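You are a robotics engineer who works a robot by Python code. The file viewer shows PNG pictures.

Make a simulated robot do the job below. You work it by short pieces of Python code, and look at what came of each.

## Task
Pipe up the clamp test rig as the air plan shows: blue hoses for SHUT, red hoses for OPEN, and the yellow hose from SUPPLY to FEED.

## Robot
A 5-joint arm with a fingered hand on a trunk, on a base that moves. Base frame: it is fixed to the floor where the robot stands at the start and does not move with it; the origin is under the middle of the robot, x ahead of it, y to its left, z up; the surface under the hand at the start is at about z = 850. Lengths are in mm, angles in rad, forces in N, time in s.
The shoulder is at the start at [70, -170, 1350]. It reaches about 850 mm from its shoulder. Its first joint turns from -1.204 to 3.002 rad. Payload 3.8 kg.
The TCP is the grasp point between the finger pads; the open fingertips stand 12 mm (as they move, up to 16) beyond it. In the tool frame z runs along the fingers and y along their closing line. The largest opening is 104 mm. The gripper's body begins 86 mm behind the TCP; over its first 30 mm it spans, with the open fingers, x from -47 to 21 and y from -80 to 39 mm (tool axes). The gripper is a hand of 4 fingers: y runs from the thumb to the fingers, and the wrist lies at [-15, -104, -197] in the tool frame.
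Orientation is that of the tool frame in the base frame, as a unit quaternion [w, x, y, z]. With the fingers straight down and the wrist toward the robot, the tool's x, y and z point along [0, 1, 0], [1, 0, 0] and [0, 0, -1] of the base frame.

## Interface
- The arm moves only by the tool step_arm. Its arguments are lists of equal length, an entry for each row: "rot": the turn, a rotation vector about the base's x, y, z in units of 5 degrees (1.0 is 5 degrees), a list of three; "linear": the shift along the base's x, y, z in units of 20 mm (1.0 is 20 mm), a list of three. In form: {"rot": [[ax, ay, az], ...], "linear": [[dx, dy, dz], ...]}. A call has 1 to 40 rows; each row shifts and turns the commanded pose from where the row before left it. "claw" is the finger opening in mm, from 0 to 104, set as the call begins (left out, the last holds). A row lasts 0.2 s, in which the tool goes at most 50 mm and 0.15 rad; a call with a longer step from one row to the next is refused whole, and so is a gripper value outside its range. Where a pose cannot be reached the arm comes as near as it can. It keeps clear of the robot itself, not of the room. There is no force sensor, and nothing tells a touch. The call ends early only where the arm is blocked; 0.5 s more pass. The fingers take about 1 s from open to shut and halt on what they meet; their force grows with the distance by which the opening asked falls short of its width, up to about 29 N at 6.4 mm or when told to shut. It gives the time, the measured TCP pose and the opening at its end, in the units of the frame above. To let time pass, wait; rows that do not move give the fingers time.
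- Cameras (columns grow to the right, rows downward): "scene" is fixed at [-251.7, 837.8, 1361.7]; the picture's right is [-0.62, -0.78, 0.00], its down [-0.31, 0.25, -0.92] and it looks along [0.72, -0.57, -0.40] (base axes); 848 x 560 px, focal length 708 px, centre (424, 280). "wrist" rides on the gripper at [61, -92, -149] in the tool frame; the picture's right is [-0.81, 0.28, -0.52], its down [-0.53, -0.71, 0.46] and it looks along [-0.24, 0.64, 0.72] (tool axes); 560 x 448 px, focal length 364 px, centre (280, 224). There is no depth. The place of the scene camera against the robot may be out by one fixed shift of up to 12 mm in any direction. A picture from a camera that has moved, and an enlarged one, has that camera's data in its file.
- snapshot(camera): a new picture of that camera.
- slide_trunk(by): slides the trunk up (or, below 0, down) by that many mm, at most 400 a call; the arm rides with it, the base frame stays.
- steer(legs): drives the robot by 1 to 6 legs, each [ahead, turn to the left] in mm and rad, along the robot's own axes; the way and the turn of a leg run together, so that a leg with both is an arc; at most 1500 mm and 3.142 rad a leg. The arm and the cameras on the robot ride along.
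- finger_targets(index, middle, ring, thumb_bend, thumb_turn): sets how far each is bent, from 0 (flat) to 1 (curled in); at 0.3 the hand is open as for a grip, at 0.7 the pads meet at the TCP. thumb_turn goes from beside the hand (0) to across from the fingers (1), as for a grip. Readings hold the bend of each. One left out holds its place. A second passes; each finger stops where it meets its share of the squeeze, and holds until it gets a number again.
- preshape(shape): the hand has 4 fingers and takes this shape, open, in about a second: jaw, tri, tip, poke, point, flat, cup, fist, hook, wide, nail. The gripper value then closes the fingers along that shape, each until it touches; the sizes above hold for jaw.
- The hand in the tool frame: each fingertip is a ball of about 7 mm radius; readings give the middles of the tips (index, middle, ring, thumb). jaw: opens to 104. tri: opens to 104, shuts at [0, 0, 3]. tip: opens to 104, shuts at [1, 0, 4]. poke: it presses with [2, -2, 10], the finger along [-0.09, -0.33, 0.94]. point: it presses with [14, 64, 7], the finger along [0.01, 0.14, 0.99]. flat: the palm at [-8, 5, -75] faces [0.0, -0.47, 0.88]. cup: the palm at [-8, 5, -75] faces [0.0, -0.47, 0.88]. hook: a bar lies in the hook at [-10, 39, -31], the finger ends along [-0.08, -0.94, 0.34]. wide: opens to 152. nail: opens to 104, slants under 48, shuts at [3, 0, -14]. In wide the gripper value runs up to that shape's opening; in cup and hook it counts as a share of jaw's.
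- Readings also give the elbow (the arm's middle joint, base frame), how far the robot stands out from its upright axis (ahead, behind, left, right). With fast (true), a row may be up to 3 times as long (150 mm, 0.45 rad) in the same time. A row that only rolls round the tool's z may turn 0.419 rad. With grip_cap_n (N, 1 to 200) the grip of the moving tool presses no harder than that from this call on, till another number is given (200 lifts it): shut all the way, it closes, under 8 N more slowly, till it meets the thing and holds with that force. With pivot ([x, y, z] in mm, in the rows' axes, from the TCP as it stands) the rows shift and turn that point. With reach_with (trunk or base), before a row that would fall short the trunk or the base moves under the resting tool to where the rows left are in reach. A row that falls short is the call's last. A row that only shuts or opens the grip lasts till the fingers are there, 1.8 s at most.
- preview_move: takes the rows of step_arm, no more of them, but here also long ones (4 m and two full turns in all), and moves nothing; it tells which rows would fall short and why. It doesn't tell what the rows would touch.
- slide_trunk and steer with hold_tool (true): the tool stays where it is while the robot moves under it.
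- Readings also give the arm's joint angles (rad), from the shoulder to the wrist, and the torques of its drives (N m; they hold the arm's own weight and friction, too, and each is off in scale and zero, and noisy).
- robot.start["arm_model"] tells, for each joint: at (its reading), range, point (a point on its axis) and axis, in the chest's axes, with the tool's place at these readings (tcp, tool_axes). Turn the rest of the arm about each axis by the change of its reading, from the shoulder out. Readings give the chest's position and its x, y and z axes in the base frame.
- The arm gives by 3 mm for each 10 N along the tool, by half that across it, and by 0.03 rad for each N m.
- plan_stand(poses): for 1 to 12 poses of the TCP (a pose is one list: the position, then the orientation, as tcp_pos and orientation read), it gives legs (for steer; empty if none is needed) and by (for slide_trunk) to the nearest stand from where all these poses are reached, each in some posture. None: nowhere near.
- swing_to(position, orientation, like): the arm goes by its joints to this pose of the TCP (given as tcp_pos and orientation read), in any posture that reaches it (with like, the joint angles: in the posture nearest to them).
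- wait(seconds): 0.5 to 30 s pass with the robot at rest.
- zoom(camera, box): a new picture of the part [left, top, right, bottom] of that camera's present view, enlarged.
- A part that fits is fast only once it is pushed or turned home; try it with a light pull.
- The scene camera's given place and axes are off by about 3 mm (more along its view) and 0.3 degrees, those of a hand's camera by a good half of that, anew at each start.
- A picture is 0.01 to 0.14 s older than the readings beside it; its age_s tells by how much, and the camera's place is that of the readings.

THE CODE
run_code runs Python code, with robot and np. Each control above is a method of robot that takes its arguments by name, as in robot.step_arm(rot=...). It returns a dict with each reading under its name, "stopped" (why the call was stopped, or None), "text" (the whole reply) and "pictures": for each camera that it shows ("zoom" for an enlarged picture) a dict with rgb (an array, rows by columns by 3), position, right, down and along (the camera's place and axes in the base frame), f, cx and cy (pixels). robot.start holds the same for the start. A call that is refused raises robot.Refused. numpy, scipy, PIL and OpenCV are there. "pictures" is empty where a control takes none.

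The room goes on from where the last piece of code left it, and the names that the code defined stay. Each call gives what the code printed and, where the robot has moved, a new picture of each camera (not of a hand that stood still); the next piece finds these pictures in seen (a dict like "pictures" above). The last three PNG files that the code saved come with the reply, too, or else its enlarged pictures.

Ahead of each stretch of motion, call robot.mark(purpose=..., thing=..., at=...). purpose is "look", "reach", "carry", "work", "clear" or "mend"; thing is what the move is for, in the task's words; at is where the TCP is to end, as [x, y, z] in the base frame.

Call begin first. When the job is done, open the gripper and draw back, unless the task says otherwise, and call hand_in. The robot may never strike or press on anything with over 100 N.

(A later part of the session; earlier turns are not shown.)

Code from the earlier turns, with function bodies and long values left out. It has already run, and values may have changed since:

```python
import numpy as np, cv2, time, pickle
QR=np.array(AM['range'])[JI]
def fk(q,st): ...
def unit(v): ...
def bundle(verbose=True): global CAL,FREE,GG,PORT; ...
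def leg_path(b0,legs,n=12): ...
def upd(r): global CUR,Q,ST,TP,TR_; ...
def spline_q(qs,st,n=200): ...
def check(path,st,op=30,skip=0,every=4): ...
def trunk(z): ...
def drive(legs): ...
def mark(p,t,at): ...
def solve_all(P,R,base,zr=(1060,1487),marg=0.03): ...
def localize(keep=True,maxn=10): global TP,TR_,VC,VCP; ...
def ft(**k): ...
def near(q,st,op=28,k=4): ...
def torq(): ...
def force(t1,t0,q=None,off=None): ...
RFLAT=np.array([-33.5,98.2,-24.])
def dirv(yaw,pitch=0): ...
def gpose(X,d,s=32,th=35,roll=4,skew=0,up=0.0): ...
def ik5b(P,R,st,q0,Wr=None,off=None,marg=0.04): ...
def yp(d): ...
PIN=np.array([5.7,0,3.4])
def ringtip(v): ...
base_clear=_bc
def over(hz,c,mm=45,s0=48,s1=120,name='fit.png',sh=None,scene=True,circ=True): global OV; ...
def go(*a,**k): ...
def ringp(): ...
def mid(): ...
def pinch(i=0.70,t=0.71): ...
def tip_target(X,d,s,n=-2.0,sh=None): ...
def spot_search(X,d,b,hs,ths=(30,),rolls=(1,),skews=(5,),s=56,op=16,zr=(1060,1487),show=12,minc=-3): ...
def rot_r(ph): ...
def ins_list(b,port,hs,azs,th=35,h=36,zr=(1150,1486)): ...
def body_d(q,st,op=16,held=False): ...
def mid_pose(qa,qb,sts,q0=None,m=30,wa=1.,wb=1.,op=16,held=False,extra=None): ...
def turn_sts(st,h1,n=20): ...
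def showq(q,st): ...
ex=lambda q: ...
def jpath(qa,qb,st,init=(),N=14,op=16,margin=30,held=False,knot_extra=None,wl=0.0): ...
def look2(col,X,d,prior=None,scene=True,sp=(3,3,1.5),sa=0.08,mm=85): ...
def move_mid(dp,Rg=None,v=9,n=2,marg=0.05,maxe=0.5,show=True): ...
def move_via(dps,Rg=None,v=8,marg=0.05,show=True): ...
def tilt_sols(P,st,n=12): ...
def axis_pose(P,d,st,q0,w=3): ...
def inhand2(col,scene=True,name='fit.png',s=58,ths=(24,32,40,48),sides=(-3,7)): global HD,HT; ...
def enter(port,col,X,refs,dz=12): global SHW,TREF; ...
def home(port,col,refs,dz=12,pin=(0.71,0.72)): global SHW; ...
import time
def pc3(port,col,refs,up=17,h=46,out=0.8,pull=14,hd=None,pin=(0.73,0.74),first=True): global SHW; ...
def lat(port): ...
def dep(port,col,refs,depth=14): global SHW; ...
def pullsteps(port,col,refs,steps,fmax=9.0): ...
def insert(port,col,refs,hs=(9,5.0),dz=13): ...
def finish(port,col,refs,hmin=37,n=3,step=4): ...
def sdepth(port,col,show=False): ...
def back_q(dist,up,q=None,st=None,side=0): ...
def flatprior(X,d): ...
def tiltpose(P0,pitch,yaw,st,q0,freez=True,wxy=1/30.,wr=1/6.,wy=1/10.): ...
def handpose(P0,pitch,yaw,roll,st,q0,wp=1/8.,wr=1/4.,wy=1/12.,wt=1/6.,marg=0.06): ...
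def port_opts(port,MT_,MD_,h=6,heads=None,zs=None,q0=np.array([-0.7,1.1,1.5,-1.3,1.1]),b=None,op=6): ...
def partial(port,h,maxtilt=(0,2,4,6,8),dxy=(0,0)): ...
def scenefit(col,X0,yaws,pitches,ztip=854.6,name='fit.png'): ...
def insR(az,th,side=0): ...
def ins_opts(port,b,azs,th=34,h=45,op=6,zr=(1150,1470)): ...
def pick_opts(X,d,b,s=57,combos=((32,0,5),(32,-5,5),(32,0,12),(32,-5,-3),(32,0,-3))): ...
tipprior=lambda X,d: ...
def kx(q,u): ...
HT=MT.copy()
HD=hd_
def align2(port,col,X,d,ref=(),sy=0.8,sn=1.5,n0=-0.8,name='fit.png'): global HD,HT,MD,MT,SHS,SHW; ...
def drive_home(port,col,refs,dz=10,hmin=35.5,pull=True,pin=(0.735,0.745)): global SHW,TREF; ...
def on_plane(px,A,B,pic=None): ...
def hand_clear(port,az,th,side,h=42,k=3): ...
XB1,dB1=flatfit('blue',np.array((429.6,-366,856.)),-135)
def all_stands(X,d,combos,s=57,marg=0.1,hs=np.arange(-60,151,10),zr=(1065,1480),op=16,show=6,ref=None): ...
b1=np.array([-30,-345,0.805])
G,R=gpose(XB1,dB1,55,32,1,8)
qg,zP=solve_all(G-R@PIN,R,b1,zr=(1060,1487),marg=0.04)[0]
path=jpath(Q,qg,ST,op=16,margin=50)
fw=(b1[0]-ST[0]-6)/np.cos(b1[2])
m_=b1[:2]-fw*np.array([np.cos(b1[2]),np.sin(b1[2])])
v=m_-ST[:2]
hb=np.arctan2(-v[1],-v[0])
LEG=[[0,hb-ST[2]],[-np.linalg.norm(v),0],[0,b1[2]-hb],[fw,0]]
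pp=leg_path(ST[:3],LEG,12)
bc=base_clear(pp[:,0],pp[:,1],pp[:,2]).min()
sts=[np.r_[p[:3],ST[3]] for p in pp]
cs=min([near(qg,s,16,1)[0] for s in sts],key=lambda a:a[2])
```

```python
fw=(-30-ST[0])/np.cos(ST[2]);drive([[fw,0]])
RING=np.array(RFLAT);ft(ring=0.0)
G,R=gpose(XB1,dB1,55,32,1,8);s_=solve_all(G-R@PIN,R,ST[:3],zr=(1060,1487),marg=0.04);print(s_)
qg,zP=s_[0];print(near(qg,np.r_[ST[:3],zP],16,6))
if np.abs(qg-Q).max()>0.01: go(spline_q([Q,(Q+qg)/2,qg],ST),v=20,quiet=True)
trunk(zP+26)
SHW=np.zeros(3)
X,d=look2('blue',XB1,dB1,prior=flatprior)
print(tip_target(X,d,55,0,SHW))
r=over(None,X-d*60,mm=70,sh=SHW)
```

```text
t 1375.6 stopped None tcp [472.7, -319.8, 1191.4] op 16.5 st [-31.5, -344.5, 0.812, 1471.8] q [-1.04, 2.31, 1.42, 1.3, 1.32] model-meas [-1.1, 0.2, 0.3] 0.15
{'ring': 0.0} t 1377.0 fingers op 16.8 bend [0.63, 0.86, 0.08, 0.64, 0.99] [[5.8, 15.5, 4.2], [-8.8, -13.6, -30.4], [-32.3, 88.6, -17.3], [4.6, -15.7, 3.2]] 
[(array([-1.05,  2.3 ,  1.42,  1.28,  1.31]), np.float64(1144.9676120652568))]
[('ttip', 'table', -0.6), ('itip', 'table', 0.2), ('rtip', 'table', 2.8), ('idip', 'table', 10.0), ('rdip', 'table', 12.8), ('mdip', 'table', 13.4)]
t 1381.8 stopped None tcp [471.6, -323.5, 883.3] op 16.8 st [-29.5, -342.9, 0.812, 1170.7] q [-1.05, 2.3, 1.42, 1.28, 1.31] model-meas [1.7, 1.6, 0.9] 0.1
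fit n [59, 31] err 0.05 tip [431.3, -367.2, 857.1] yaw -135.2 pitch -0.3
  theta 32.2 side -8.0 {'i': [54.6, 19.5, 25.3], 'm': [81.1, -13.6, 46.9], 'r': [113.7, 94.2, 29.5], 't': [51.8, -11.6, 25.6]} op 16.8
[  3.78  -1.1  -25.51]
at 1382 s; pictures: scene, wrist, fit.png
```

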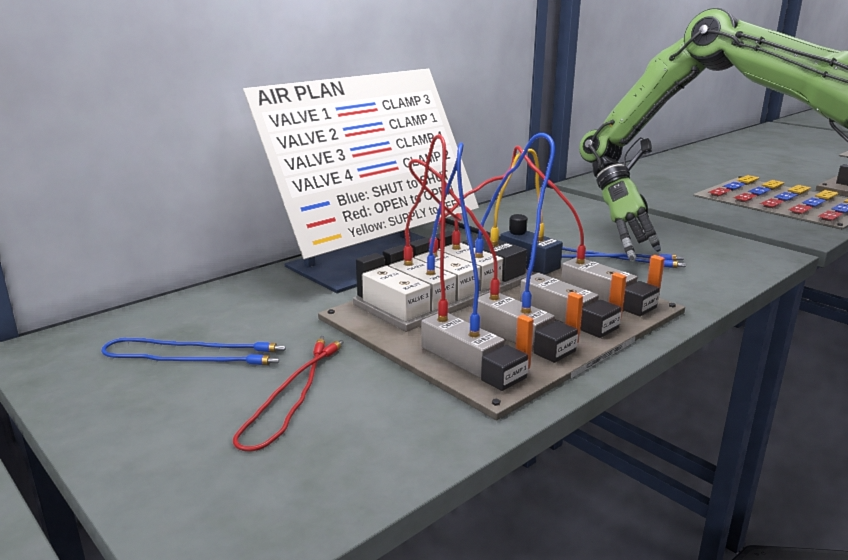

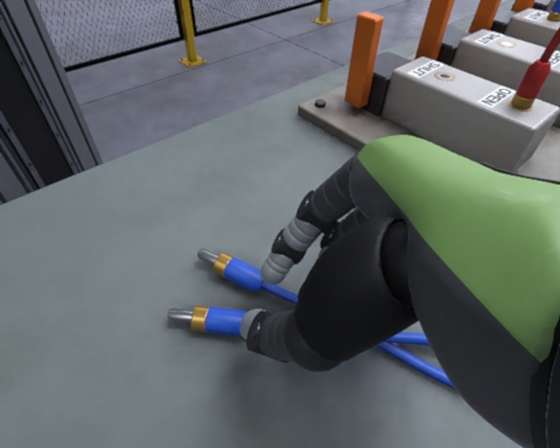

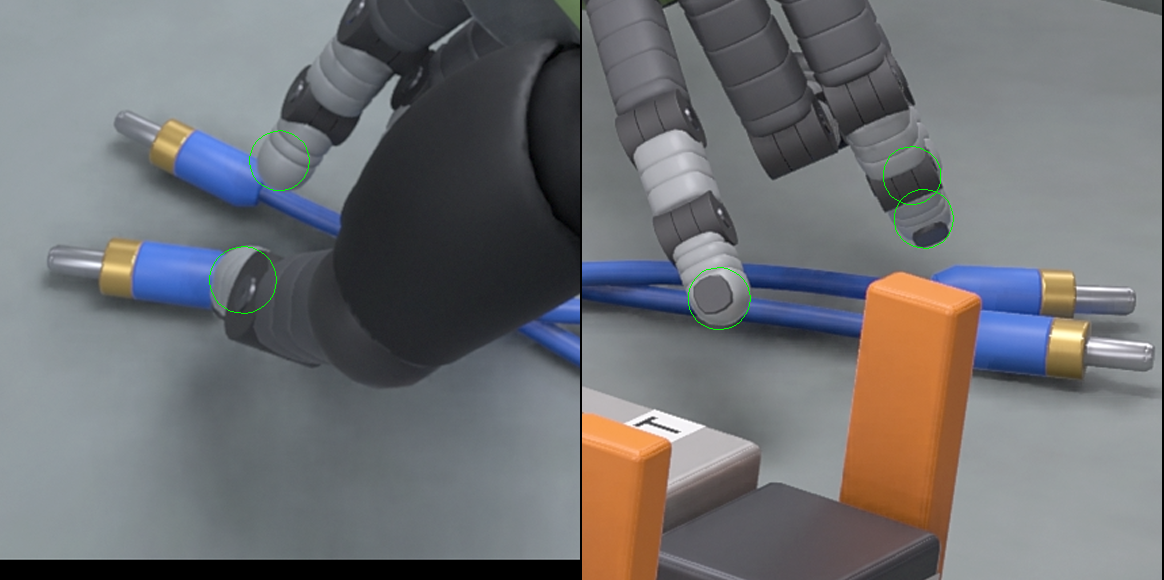

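```python
X0,d0=X.copy(),d.copy()
ft(index=0.648,thumb_bend=0.655,thumb_turn=0.965)
lft=np.cross([0,0,-1.],d0)
dps=[tip_target(X,d,55,12,SHW)-lft*1,tip_target(X,d,54.7,3,SHW)-lft*1];move_via(dps,v=9);TREF=torq()
X,d=look2('blue',X0,d0,prior=flatprior)
dp=tip_target(X,d,54.7,0.6,SHW)-lft*0.5;print(dp);move_via([dp*0.5,dp],v=4);print(force(torq(),TREF)[0],mid().round(1))
X,d=look2('blue',X0,d0,prior=flatprior)
r=over(None,X-d*52,mm=42,sh=SHW)
```

```text
{'index': 0.648, 'thumb_bend': 0.655, 'thumb_turn': 0.965} t 1382.8 fingers op 15.6 bend [0.64, 0.86, 0.0, 0.64, 0.99] [[6.6, 14.4, 3.6], [-8.8, -13.6, -30.4], [-32.7, 97.7, -24.9], [4.6, -15.7, 3.2]] 
err [ 0.8  3.1 -0.4] [-1.09  2.31  1.42  1.21  1.28] [('itip', 'table', 2.5), ('ttip', 'table', 3.0)]
fit n [79, 34] err 0.09 tip [430.3, -368.9, 857.0] yaw -135.3 pitch -0.3
  theta 30.5 side -7.4 {'i': [58.8, 12.7, 5.4], 'm': [85.5, -19.0, 26.9], 'r': [117.4, 89.1, 10.0], 't': [56.9, -17.4, 4.7]} op 15.6
[-3.45 -0.92 -4.55]
err [ 0.  0. -0.] [-1.1   2.31  1.43  1.19  1.28] [('itip', 'table', -1.6), ('ttip', 'table', -1.0)]
[ 2.2 -0.1  8.9] [ 469.6 -329.9  859.6]
fit n [67, 50] err 0.08 tip [430.4, -368.0, 857.3] yaw -135.2 pitch -0.1
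  theta 30.4 side -7.3 {'i': [55.6, 13.6, 1.4], 'm': [82.8, -17.5, 24.6], 'r': [114.7, 90.6, 7.8], 't': [53.6, -14.9, 3.1]} op 14.2
at 1385 s; pictures: scene, wrist, fit.png
```

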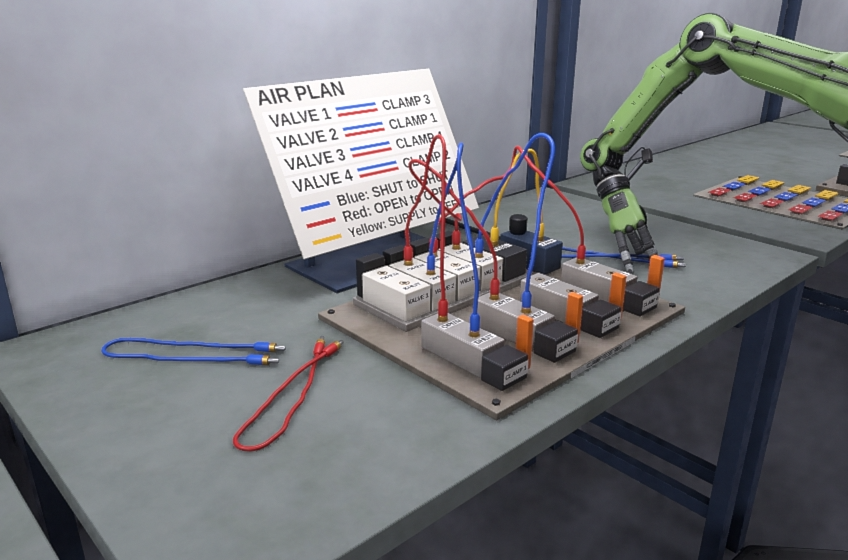

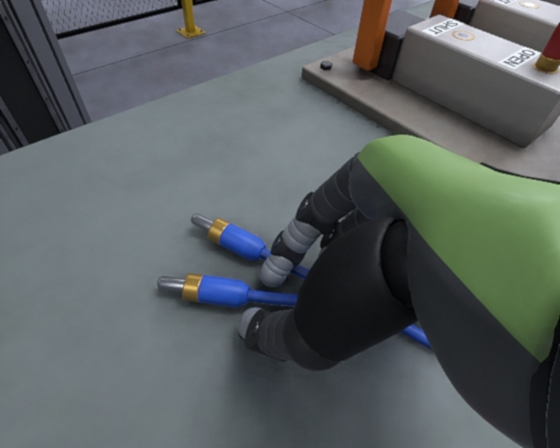

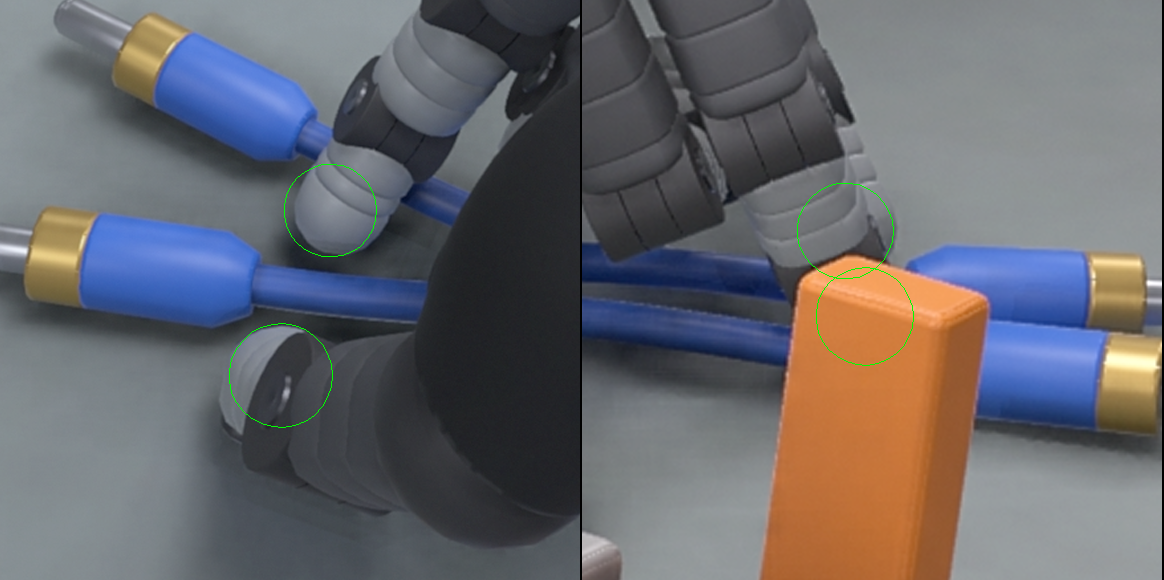

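```python
move_via([np.array([0,0,0.7]),np.array([0,0,1.4])],v=3,show=False);print(force(torq(),TREF)[0],mid().round(1))
ok=pinch(0.705,0.715);print(force(torq(),TREF)[0],mid().round(1))
X,d=look2('blue',X,d,prior=flatprior)
r=over(None,X-d*52,mm=42,sh=SHW)
```

```text
[ 0.9 -0.1  4.6] [ 468.4 -327.6  859. ]
{'index': 0.705, 'thumb_bend': 0.715, 'thumb_turn': 0.965} t 1387.0 fingers op 1.9 bend [0.66, 0.86, 0.0, 0.75, 0.99] [[5.9, 8.8, 4.8], [-8.8, -13.6, -30.4], [-32.7, 97.7, -24.9], [5.8, -8.6, 3.6]] 
   pinch op 1.9 apart 17.4
[-1.4  1.4  5.5] [ 466.9 -328.6  859.6]
fit n [37, 51] err 0.14 tip [428.8, -367.5, 860.1] yaw -134.7 pitch 3.9
  theta 26.5 side -7.9 {'i': [55.3, 8.9, 2.7], 'm': [80.8, -17.2, 27.6], 'r': [114.9, 90.4, 12.0], 't': [53.5, -8.4, 3.7]} op 1.9
at 1388 s; pictures: scene, wrist, fit.png
```

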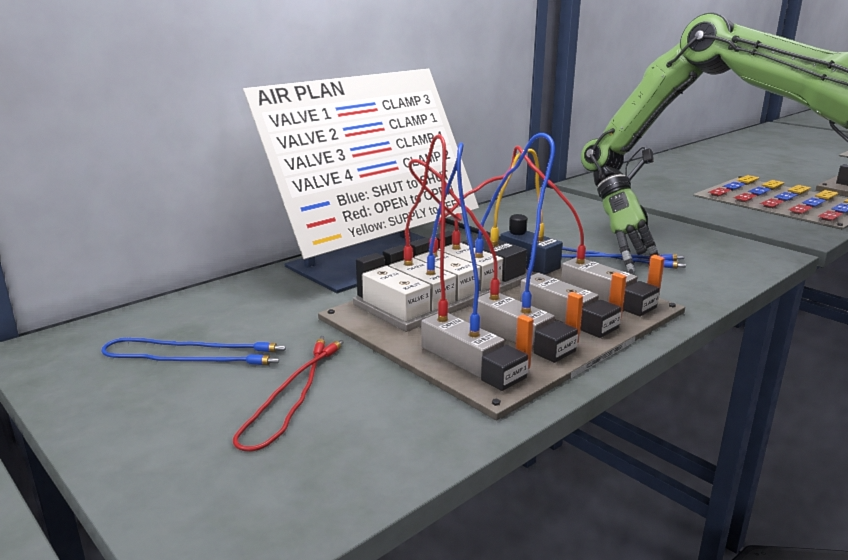

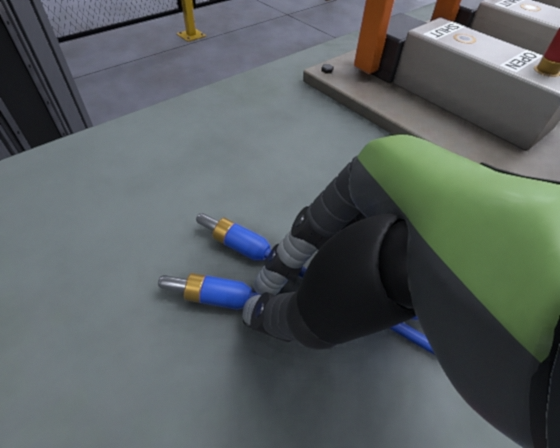

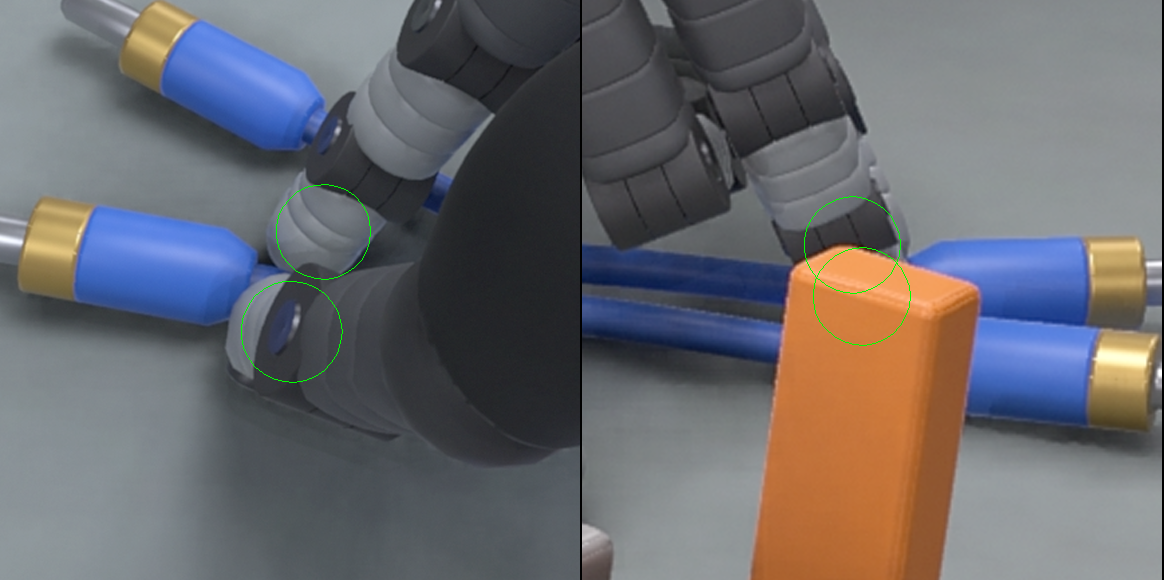

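```python
P0=mid();P0[2]=881
for zt in (1150,1138,1126):
    q2=handpose(P0,41,-139,0,np.r_[ST[:3],zt],Q,wp=1/5.,wt=1/3.,wy=1/5.,wr=1/5.,marg=0.04)
q2=handpose(P0,41,-139,0,np.r_[ST[:3],1136],Q,wp=1/5.,wt=1/3.,wy=1/5.,wr=1/5.,marg=0.04)
q1=ik5b(mid()+[0,0,14],fk(Q,ST)[1],ST,Q,None,TR_.T@(mid()-TP),0.04)[0]
path=spline_q([Q,q1,q2],ST);print([showq(q,ST)[0] for q in path[::25]],check(path,ST,6))
mark('carry','blue hose plug to CLAMP 4 SHUT',PORT['C4S']+[0,0,70])
go(path,v=7,w=0.04,acc=3,quiet=True)
print(CUR['opening'])
X,d=inhand2('blue',scene=True,s=55,ths=(24,32,40))
r=over(None,mid(),mm=60,sh=SHW)
```

```text
[-1.11  2.4   1.33  1.44  1.37] [ 466. -329.  882.] x (-141, 40) z (-137, -50) roll -2.0
[-1.1   2.39  1.32  1.48  1.37] [ 467. -329.  881.] x (-139, 41) z (-138, -49) roll -1.0
[-1.07  2.38  1.32  1.51  1.38] [ 467. -328.  881.] x (-139, 41) z (-140, -49) roll 0.0
[-1.09  2.39  1.32  1.49  1.38] [ 467. -329.  881.] x (-139, 41) z (-138, -49) roll -0.0
path: min clear (1.1, 'itip', 'table') at 0.0 self 207 z 860.0 914.0 len 56.0
[[467, -330, 860], [468, -328, 868], [467, -329, 875], [466, -330, 881], [465, -331, 887], [465, -331, 894], [466, -331, 901], [466, -330, 908]] (np.float64(1.1402309659616776), np.float64(206.78816608864634))
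1.9
t 1389.8 n [36, 57] tip [430.3, -367.2, 921.9] yaw/pitch -135 13.1 | theta 27.7 side -3.7 op 1.9 s/y/deep {'i': [54.4, 9.0, -4.4], 'm': [82.4, -15.2, -28.0], 'r': [108.2, 94.9, -13.9], 't': [53.9, -8.6, -4.4]}
at 1390 s; pictures: scene, wrist, fit.png
```

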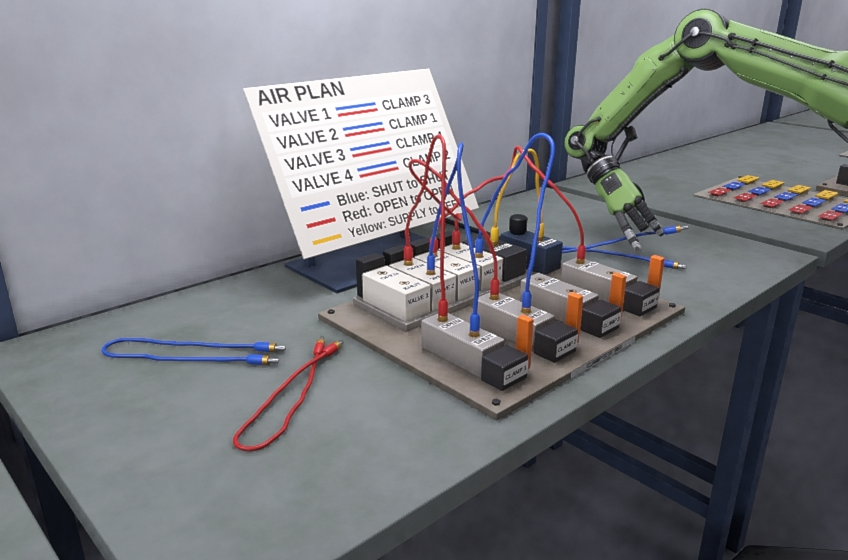

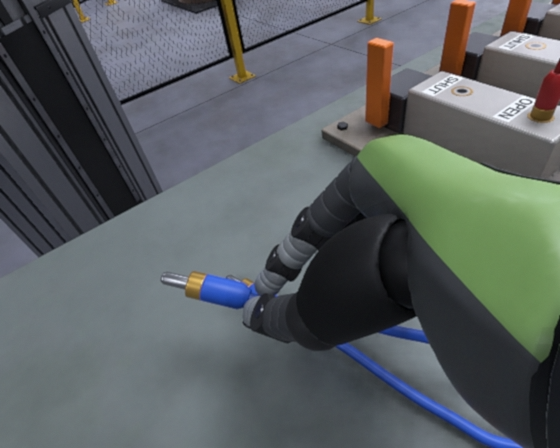

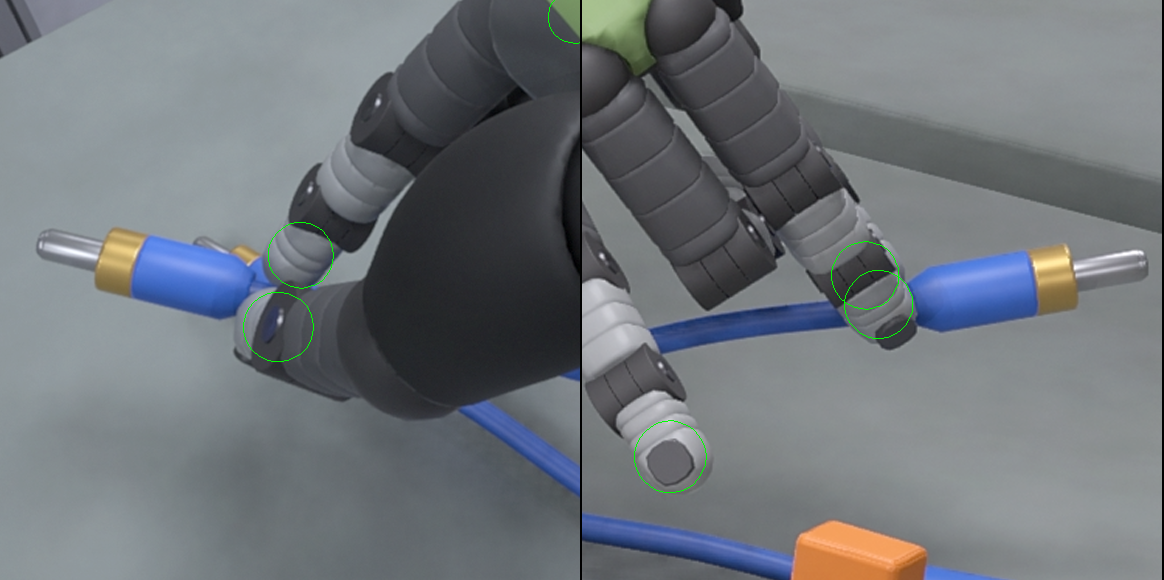

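```python
lft=np.cross([0,0,-1.],dirv(-137,0));P0=mid()-lft*12;P0[2]=883
q2=handpose(P0,46,-141,-2,np.r_[ST[:3],1130],Q,wp=1/5.,wt=1/2.,wy=1/5.,wr=1/5.,marg=0.03)
go(spline_q([Q,(Q+q2)/2,q2],ST),v=6,w=0.03,acc=3,quiet=True)
ft(ring=0.6);RING=np.array(CUR['fingertips'][2])
trunk(ST[3]-(mid()[2]-883.5));print(CUR['opening'],mid().round(1),ringp().round(1))
X,d=inhand2('blue',scene=True,s=55,ths=(28,36,44))
r=over(None,mid()-d*25,mm=55,sh=SHW)
```

```text
[-1.12  2.38  1.25  1.57  1.46] [ 476. -338.  884.] x (-145, 46) z (-139, -44) roll -3.0
{'ring': 0.6} t 1392.5 fingers op 2.1 bend [0.66, 0.86, 0.4, 0.73, 0.99] [[6.2, 8.3, 4.6], [-8.8, -13.6, -30.4], [-29.9, 43.6, 3.7], [6.4, -8.3, 4.6]] 
t 1393.5 stopped None tcp [483.3, -334.7, 881.7] op 1.7 st [-30.9, -344.0, 0.812, 1131.0] q [-1.13, 2.39, 1.24, 1.57, 1.45] model-meas [-1.0, 0.1, 0.5] 0.23
1.7 [ 477.2 -339.5  883. ] [ 485.3 -306.4  859.6]
t 1393.5 n [72, 57] tip [440.6, -379.4, 889.8] yaw/pitch -134 10.9 | theta 34.9 side -8.1 op 1.7 s/y/deep {'i': [55.7, 9.2, -3.6], 'm': [84.7, -17.1, -23.5], 'r': [87.8, 18.4, 13.3], 't': [53.2, -7.2, -3.6]}
at 1394 s; pictures: scene, wrist, fit.png
```

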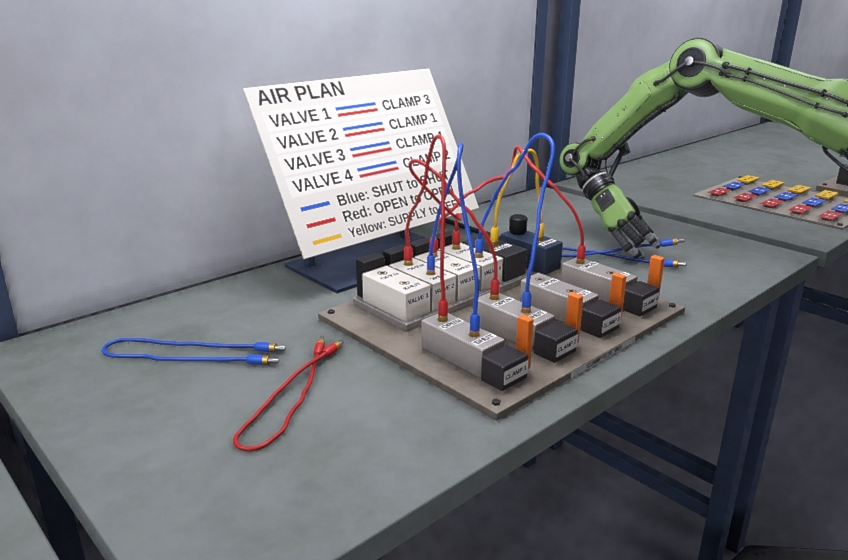

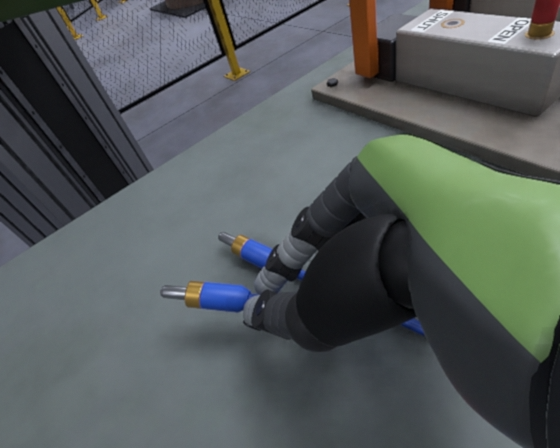

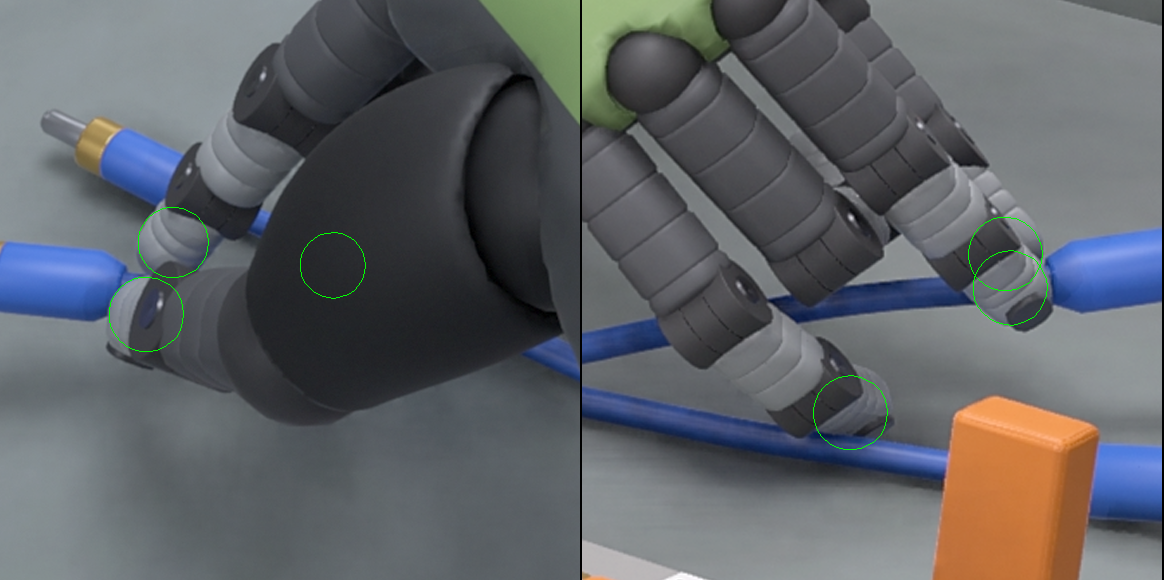

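```python
print(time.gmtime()[3:5],CUR['t'],CUR['opening'])
ft(ring=0.77);RING=np.array(CUR['fingertips'][2])
X,d=inhand2('blue',scene=True,s=55,ths=(34,42,50))
r=over(None,mid()-d*25,mm=55,sh=SHW);print(CUR['opening'],mid().round(1),ringp().round(1))
```

```text
(13, 21) 1393.5 1.7
{'ring': 0.77} t 1394.4 fingers op 1.9 bend [0.67, 0.87, 0.75, 0.7, 0.99] [[6.2, 8.3, 4.6], [-9.9, -13.9, -31.8], [-24.3, -3.4, -10.1], [6.4, -8.3, 4.6]] 
t 1394.4 n [74, 41] tip [438.2, -376.0, 882.1] yaw/pitch -139 3.2 | theta 42.4 side -3.0 op 1.9 s/y/deep {'i': [52.8, 8.5, -3.7], 'm': [88.0, -15.7, -19.5], 'r': [84.5, -4.8, 6.1], 't': [51.7, -8.1, -3.7]}
1.9 [ 477.2 -341.1  882.9] [ 504.7 -324.2  871.5]
at 1395 s; pictures: scene, wrist, fit.png
```

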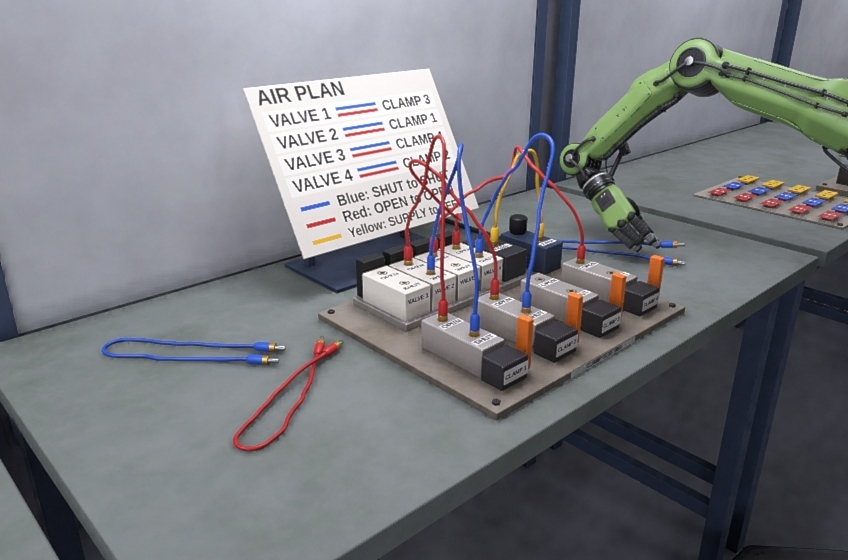

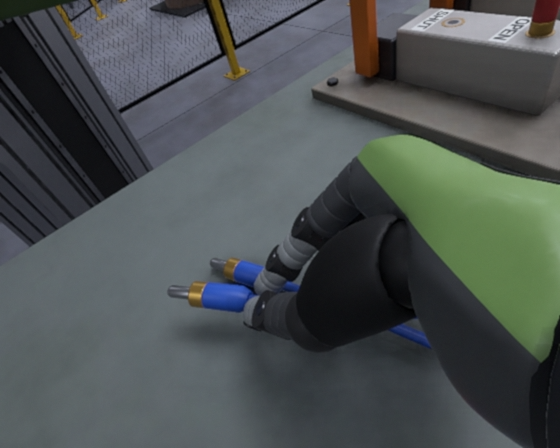

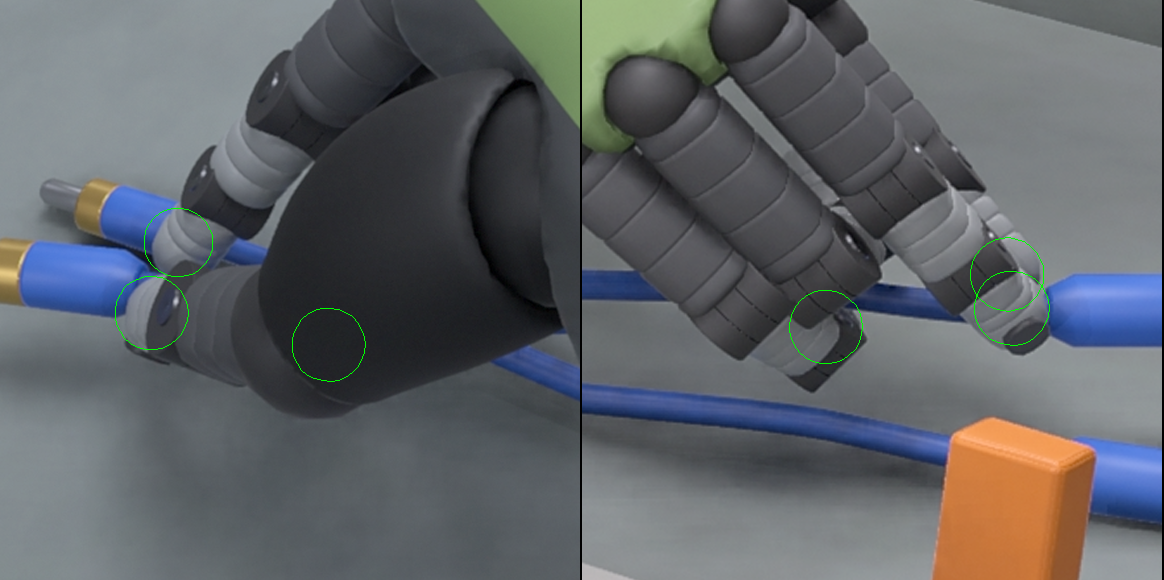

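```python
P0=mid();P0[2]=880.5
q2=handpose(P0,18,-140,-2,ST,Q,wp=1/4.,wt=1/2.,wy=1/6.,wr=1/3.,marg=0.03)
t,R,_,_=fk(q2,ST);tip=t+R@HT;print('tip',tip.round(1),yp(R@HD))
path=spline_q([Q,(Q+q2)/2,q2],ST);tz=min((fk(q,ST)[0]+fk(q,ST)[1]@HT)[2] for q in path[::10]);print(tz)
if abs(tip[2]-855)<3 and tz>851.5 and abs(R[2,1])<0.15:
    mark('work','blue hose, deepen the pinch',P0)
    go(path,v=6,w=0.05,acc=3,quiet=True)
    X,d=inhand2('blue',scene=True,s=53,ths=(34,42,50))
    r=over(None,mid()-d*10,mm=55,sh=SHW);print(CUR['opening'],mid().round(1),ringp().round(1))
```

```text
[-0.95  2.19  1.38  1.43  1.11] [ 482. -336.  877.] x (-133, 22) z (-165, -64) roll 12.0
tip [ 444.2 -367.3  855.7] (-139, -20)
856.787871349278
at 1395 s; pictures: none, as the robot has not moved
```

```python
best=None
for zt in (1145,1160,1175,1190,1205):
    st=np.r_[ST[:3],zt];q=handpose(P0,18,-140,-1,st,Q,wp=1/4.,wt=1/2.,wy=1/8.,wr=1/2.,marg=0.03);t,R,_,_=fk(q,st)
    sc=abs(np.degrees(np.arcsin(R[2,1]))+1)+abs(yp(R[:,0])[1]-18)+abs(yp(R[:,0])[0]+140)*0.3+np.linalg.norm(t+R@PIN-P0)*0.3+(zt-1131)*0.02
    if best is None or sc<best[0]: best=(sc,zt,q)
sc,zt,q2=best;st=np.r_[ST[:3],zt];t,R,_,_=fk(q2,st);print(sc,zt,'tip',(t+R@HT).round(1),yp(R@HD))
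```

```text
[-0.99  2.22  1.38  1.36  1.17] [ 484. -333.  876.] x (-137, 25) z (-157, -64) roll 8.0
[-1.01  2.22  1.4   1.31  1.15] [ 483. -334.  876.] x (-138, 24) z (-156, -65) roll 7.0
[-1.03  2.22  1.41  1.25  1.14] [ 482. -335.  876.] x (-139, 23) z (-154, -66) roll 6.0
[-1.05  2.22  1.43  1.19  1.12] [ 481. -336.  877.] x (-140, 22) z (-152, -67) roll 4.0
[-1.07  2.22  1.45  1.13  1.11] [ 480. -338.  877.] x (-140, 21) z (-150, -69) roll 3.0
10.193004389363338 1205 tip [ 443.2 -368.9  853.9] (-140, -21)
at 1395 s; pictures: none, as the robot has not moved
```

```python
q2=handpose(P0,16,-143,0,ST,Q,wp=1/3.,wt=1/2.,wy=1/10.,wr=1/3.,marg=0.03)
t,R,_,_=fk(q2,ST);tip=t+R@HT;print('tip',tip.round(1),yp(R@HD))
if tip[2]<854:
    q2=ik5b(t+R@PIN+[0,0,854.3-tip[2]],R,ST,q2,None,PIN,0.03)[0]
mark('work','blue hose, deepen the pinch',P0)
go(spline_q([Q,(Q+q2)/2,q2],ST),v=6,w=0.05,acc=3,quiet=True)
X,d=inhand2('blue',scene=True,s=53,ths=(34,42,50));print(CUR['opening'],mid().round(1),ringp().round(1))
r=over(None,mid()-d*10,mm=55,sh=SHW)
```

```text
[-0.95  2.18  1.38  1.45  1.06] [ 480. -338.  879.] x (-130, 20) z (-169, -65) roll 15.0
tip [ 443.2 -369.6  855.4] (-138, -22)
t 1397.4 n [53, 50] tip [444.0, -372.6, 854.3] yaw/pitch -137 -22.6 | theta 43.5 side -4.5 op 1.9 s/y/deep {'i': [53.7, 10.0, -2.2], 'm': [88.6, -14.7, -18.0], 'r': [85.0, -4.4, 7.9], 't': [53.1, -6.5, -2.2]}
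1.9 [ 478.7 -338.9  877.2] [ 505.5 -318.5  878.9]
at 1397 s; pictures: scene, wrist, fit.png
```

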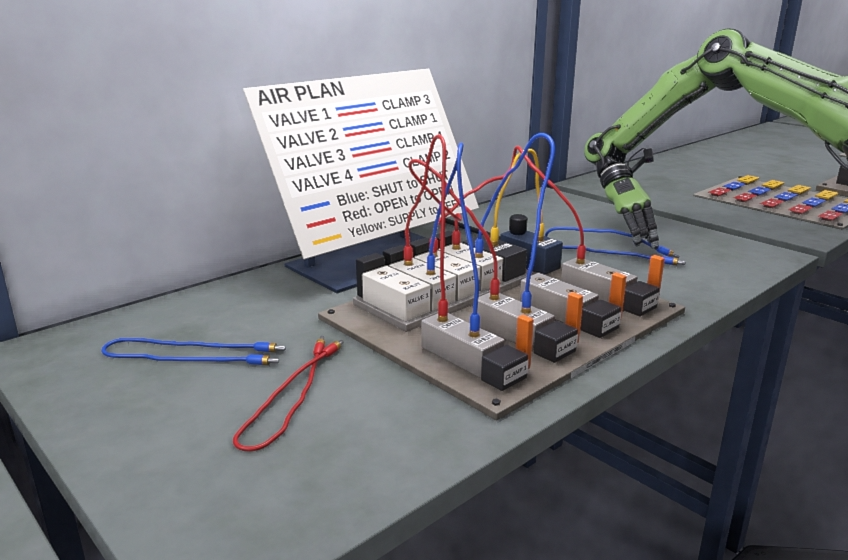

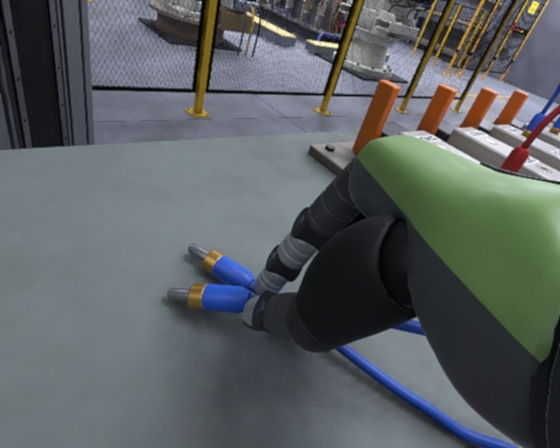

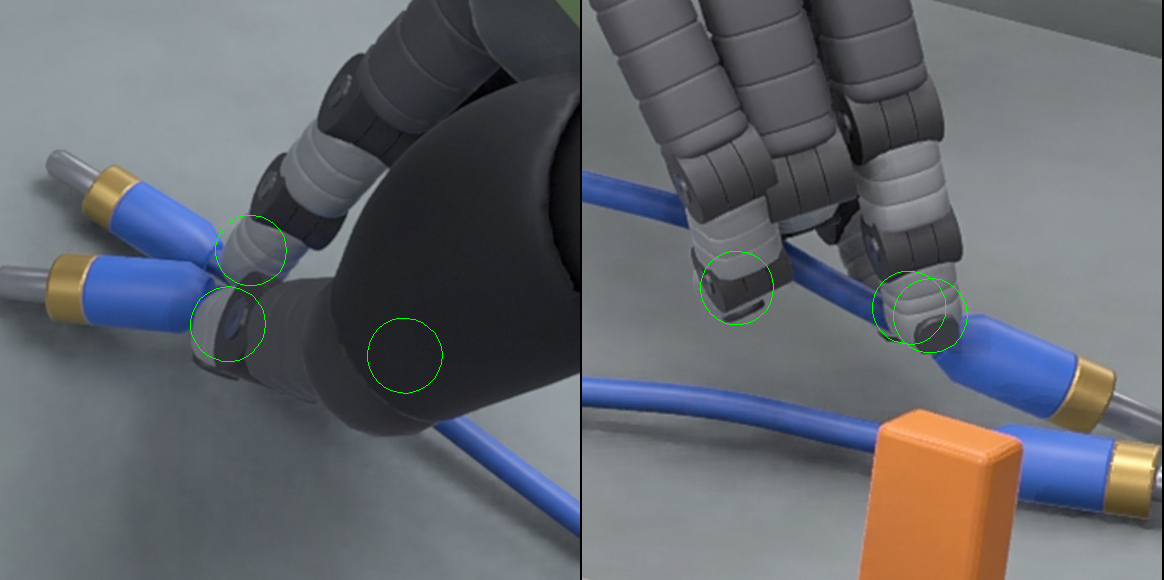

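```python
ft(index=0.655,thumb_bend=0.665,thumb_turn=0.965);upd(robot.wait(seconds=0.5))
X,d=look2('blue',X,d,prior=None,sp=(3,3,3),sa=0.15)
r=over(None,mid()-d*10,mm=55,sh=SHW);print(CUR['opening'],mid().round(1),ringp().round(1),tip_target(X,d,57,-2,SHW))
```

```text
{'index': 0.655, 'thumb_bend': 0.665, 'thumb_turn': 0.965} t 1398.4 fingers op 12.7 bend [0.64, 0.87, 0.76, 0.67, 0.99] [[6.0, 13.2, 4.1], [-9.1, -15.2, -32.1], [-24.9, -4.5, -10.9], [4.4, -14.1, 4.5]] 
fit n [58, 46] err 0.1 tip [443.0, -368.8, 852.4] yaw -141.1 pitch -23.6
  theta 45.4 side -1.1 {'i': [53.5, 16.8, 4.8], 'm': [88.8, -13.9, 19.0], 'r': [85.0, -3.1, -7.2], 't': [53.3, -12.0, 2.9]} op 12.6
12.6 [ 479.  -338.1  877.6] [ 506.7 -318.7  879.2] [ 4.88  3.17 -4.23]
at 1399 s; pictures: scene, wrist, fit.png
```

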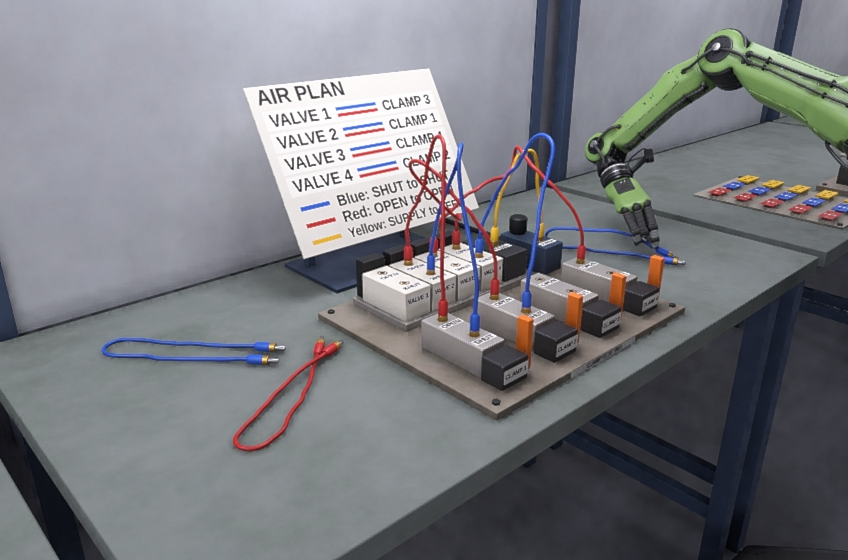

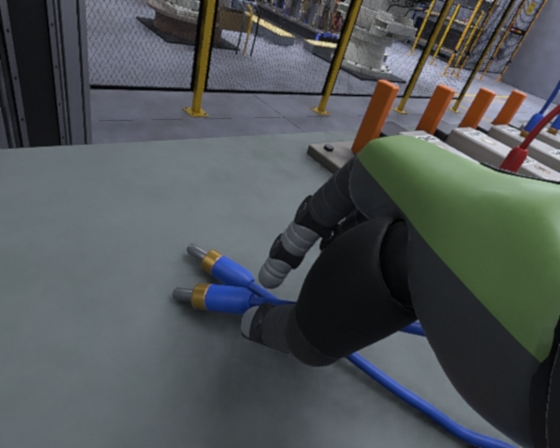

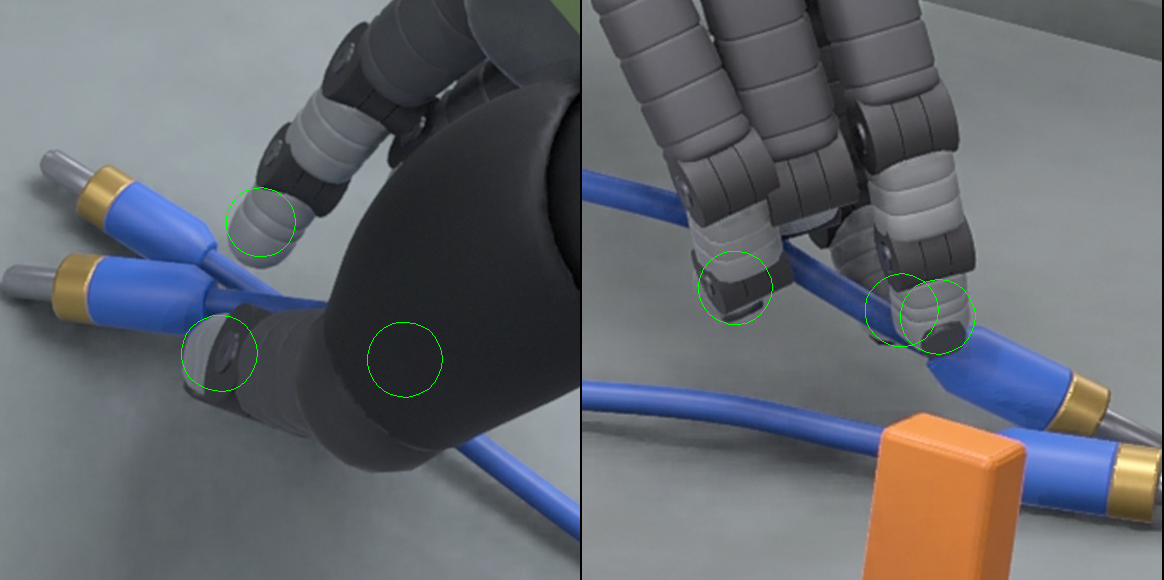

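```python
dp=np.array([3.0,0.5,-11]);move_via([dp*0.5,dp],v=6)
X,d=look2('blue',X,unit(d+[0,0,0.12]),prior=None,sp=(3,3,3),sa=0.15)
print(CUR['opening'],mid().round(1),ringp().round(1),tip_target(X,d,57,-2,SHW))
r=over(None,mid()-d*10,mm=55,sh=SHW)
```

```text
err [0.4 1.6 0.1] [-0.97  2.18  1.38  1.41  1.05] [('ttip', 'table', 6.2), ('rtip', 'table', 9.9)]
fit n [68, 48] err 0.08 tip [444.7, -374.5, 852.9] yaw -138.8 pitch -14.0
  theta 34.5 side -0.2 {'i': [54.6, 16.4, -0.1], 'm': [87.0, -13.6, 20.5], 'r': [88.1, -2.9, -5.9], 't': [55.2, -12.4, -2.0]} op 12.6
12.6 [ 483.4 -337.7  865.7] [ 511.1 -318.3  868.1] [ 2.86  0.36 -0.81]
at 1400 s; pictures: scene, wrist, fit.png
```

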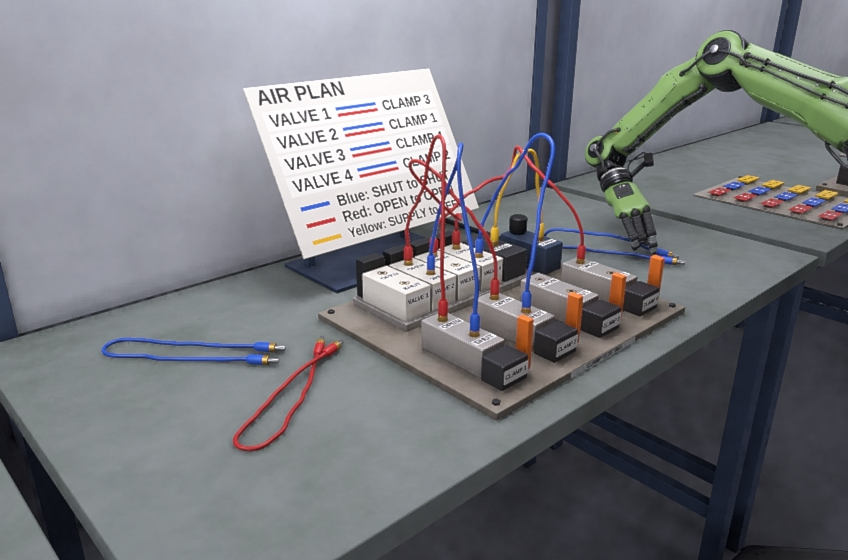

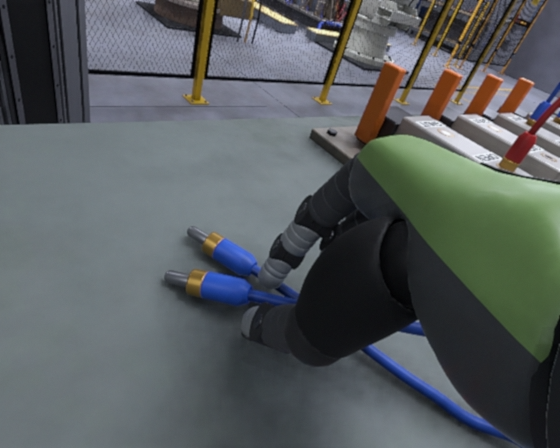

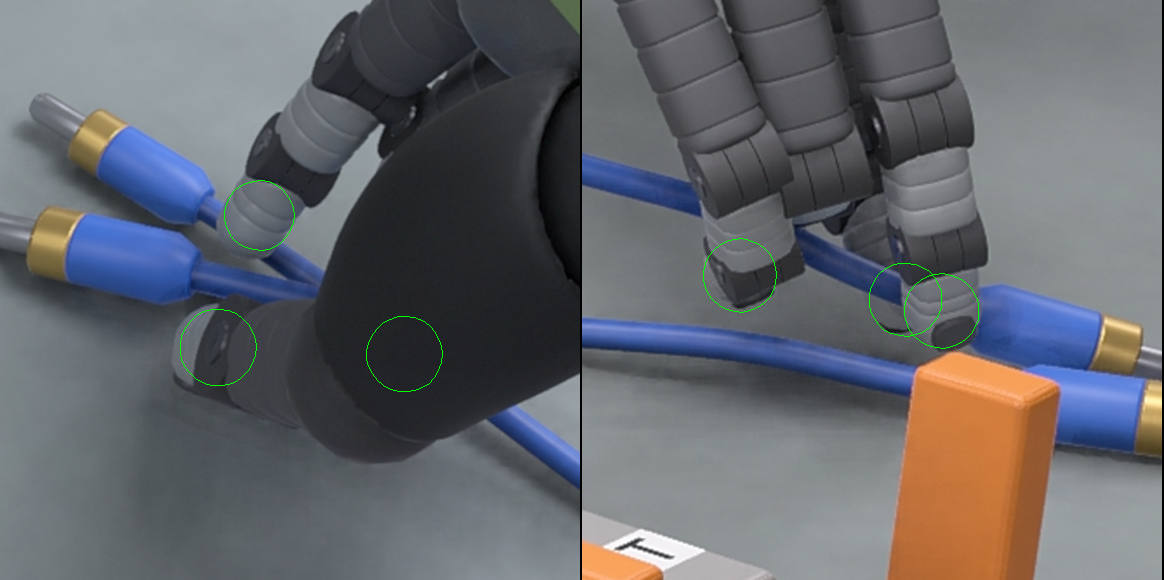

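```python
if pinch(0.71,0.72):
    mark('carry','blue hose plug to CLAMP 4 SHUT',PORT['C4S']+[0,0,70])
    trunk(ST[3]+45)
    X,d=inhand2('blue',scene=True,s=55,ths=(30,38,46))
for h in (0.81,0.9,1.0,1.1,1.2,1.3):
    b=np.r_[ST[:2],h];o=ins_opts('C4S',b,(20,35,50,65,80),th=36,h=40,zr=(1100,1480))
    print(h,[(a,round(z),q.round(1).tolist(),[(n[0],n[1],round(n[2])) for n in near(q,np.r_[b,z],6,1)]) for a,z,q in o])
    print('   V3S',[(a,round(z),q.round(1).tolist(),[(n[0],n[1],round(n[2])) for n in near(q,np.r_[b,z-15],6,1)]) for a,z,q in ins_opts('V3S',b,(0,8,18),th=35,zr=(1100,1480))])
```

```text
{'index': 0.71, 'thumb_bend': 0.72, 'thumb_turn': 0.965} t 1400.9 fingers op 3.7 bend [0.67, 0.87, 0.76, 0.7, 0.99] [[7.4, 10.6, 3.3], [-9.1, -15.2, -32.1], [-24.9, -4.5, -10.9], [5.3, -8.5, 2.6]] 
   pinch op 3.7 apart 19.2
t 1402.5 stopped None tcp [488.5, -332.9, 913.4] op 3.7 st [-30.1, -345.0, 0.812, 1173.1] q [-0.96, 2.18, 1.38, 1.41, 1.05] model-meas [-0.5, -1.2, -0.1] 0.1
t 1402.5 n [26, 80] tip [444.6, -373.3, 894.9] yaw/pitch -138 -17.8 | theta 38.0 side -2.3 op 3.7 s/y/deep {'i': [55.0, 11.0, -0.9], 'm': [88.8, -15.4, -19.6], 'r': [88.6, -5.8, 7.2], 't': [56.3, -8.1, -0.9]}
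0.81 []
   V3S []
0.9 []
   V3S []
1.0 [(65, 1204, [-0.6, 1.7, 2.3, 0.1, 0.1], [('ipip', 'lever4', 11)]), (80, 1182, [-0.5, 1.8, 2.1, 0.4, 0.1], [('ipip', 'lever4', 12)])]
   V3S []
1.1 [(50, 1275, [-0.7, 1.3, 2.3, -0.3, -0.1], [('ipip', 'lever4', 16)]), (65, 1281, [-0.7, 1.5, 2.2, 0.1, -0.1], [('ipip', 'lever4', 11)]), (80, 1266, [-0.7, 1.6, 2.0, 0.4, -0.2], [('ipip', 'lever4', 12)])]
   V3S [(8, 1260, [0.5, 0.2, 1.7, -1.1, -0.9], [('fa', 'lever4', 9)])]
1.2 [(35, 1368, [-0.6, 0.8, 2.2, -0.4, -0.5], [('ipip', 'lever4', 25)]), (50, 1349, [-0.7, 1.1, 2.1, -0.1, -0.3], [('ipip', 'lever4', 16)]), (65, 1340, [-0.8, 1.3, 2.0, 0.2, -0.3], [('ipip', 'lever4', 11)]), (80, 1322, [-0.8, 1.5, 1.9, 0.5, -0.3], [('ipip', 'lever4', 12)])]
   V3S [(8, 1311, [0.3, 0.4, 1.6, -0.9, -0.8], [('rtip', 'arch', 15)])]
1.3 [(50, 1416, [-0.8, 0.9, 1.9, 0.0, -0.5], [('ipip', 'lever4', 16)]), (65, 1390, [-0.8, 1.1, 1.9, 0.2, -0.4], [('ipip', 'lever4', 11)]), (80, 1366, [-0.9, 1.3, 1.8, 0.5, -0.4], [('ipip', 'lever4', 12)])]
   V3S [(0, 1182, [0.5, 0.6, 1.9, -1.4, -0.6], [('fa', 'lever4', -15)]), (8, 1329, [0.2, 0.5, 1.6, -0.9, -0.6], [('rtip', 'arch', 15)]), (18, 1153, [-0.7, 2.3, 1.9, -0.6, 1.3], [('flange', 'arch', 9)])]
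at 1403 s; pictures: scene, wrist, fit.png
```

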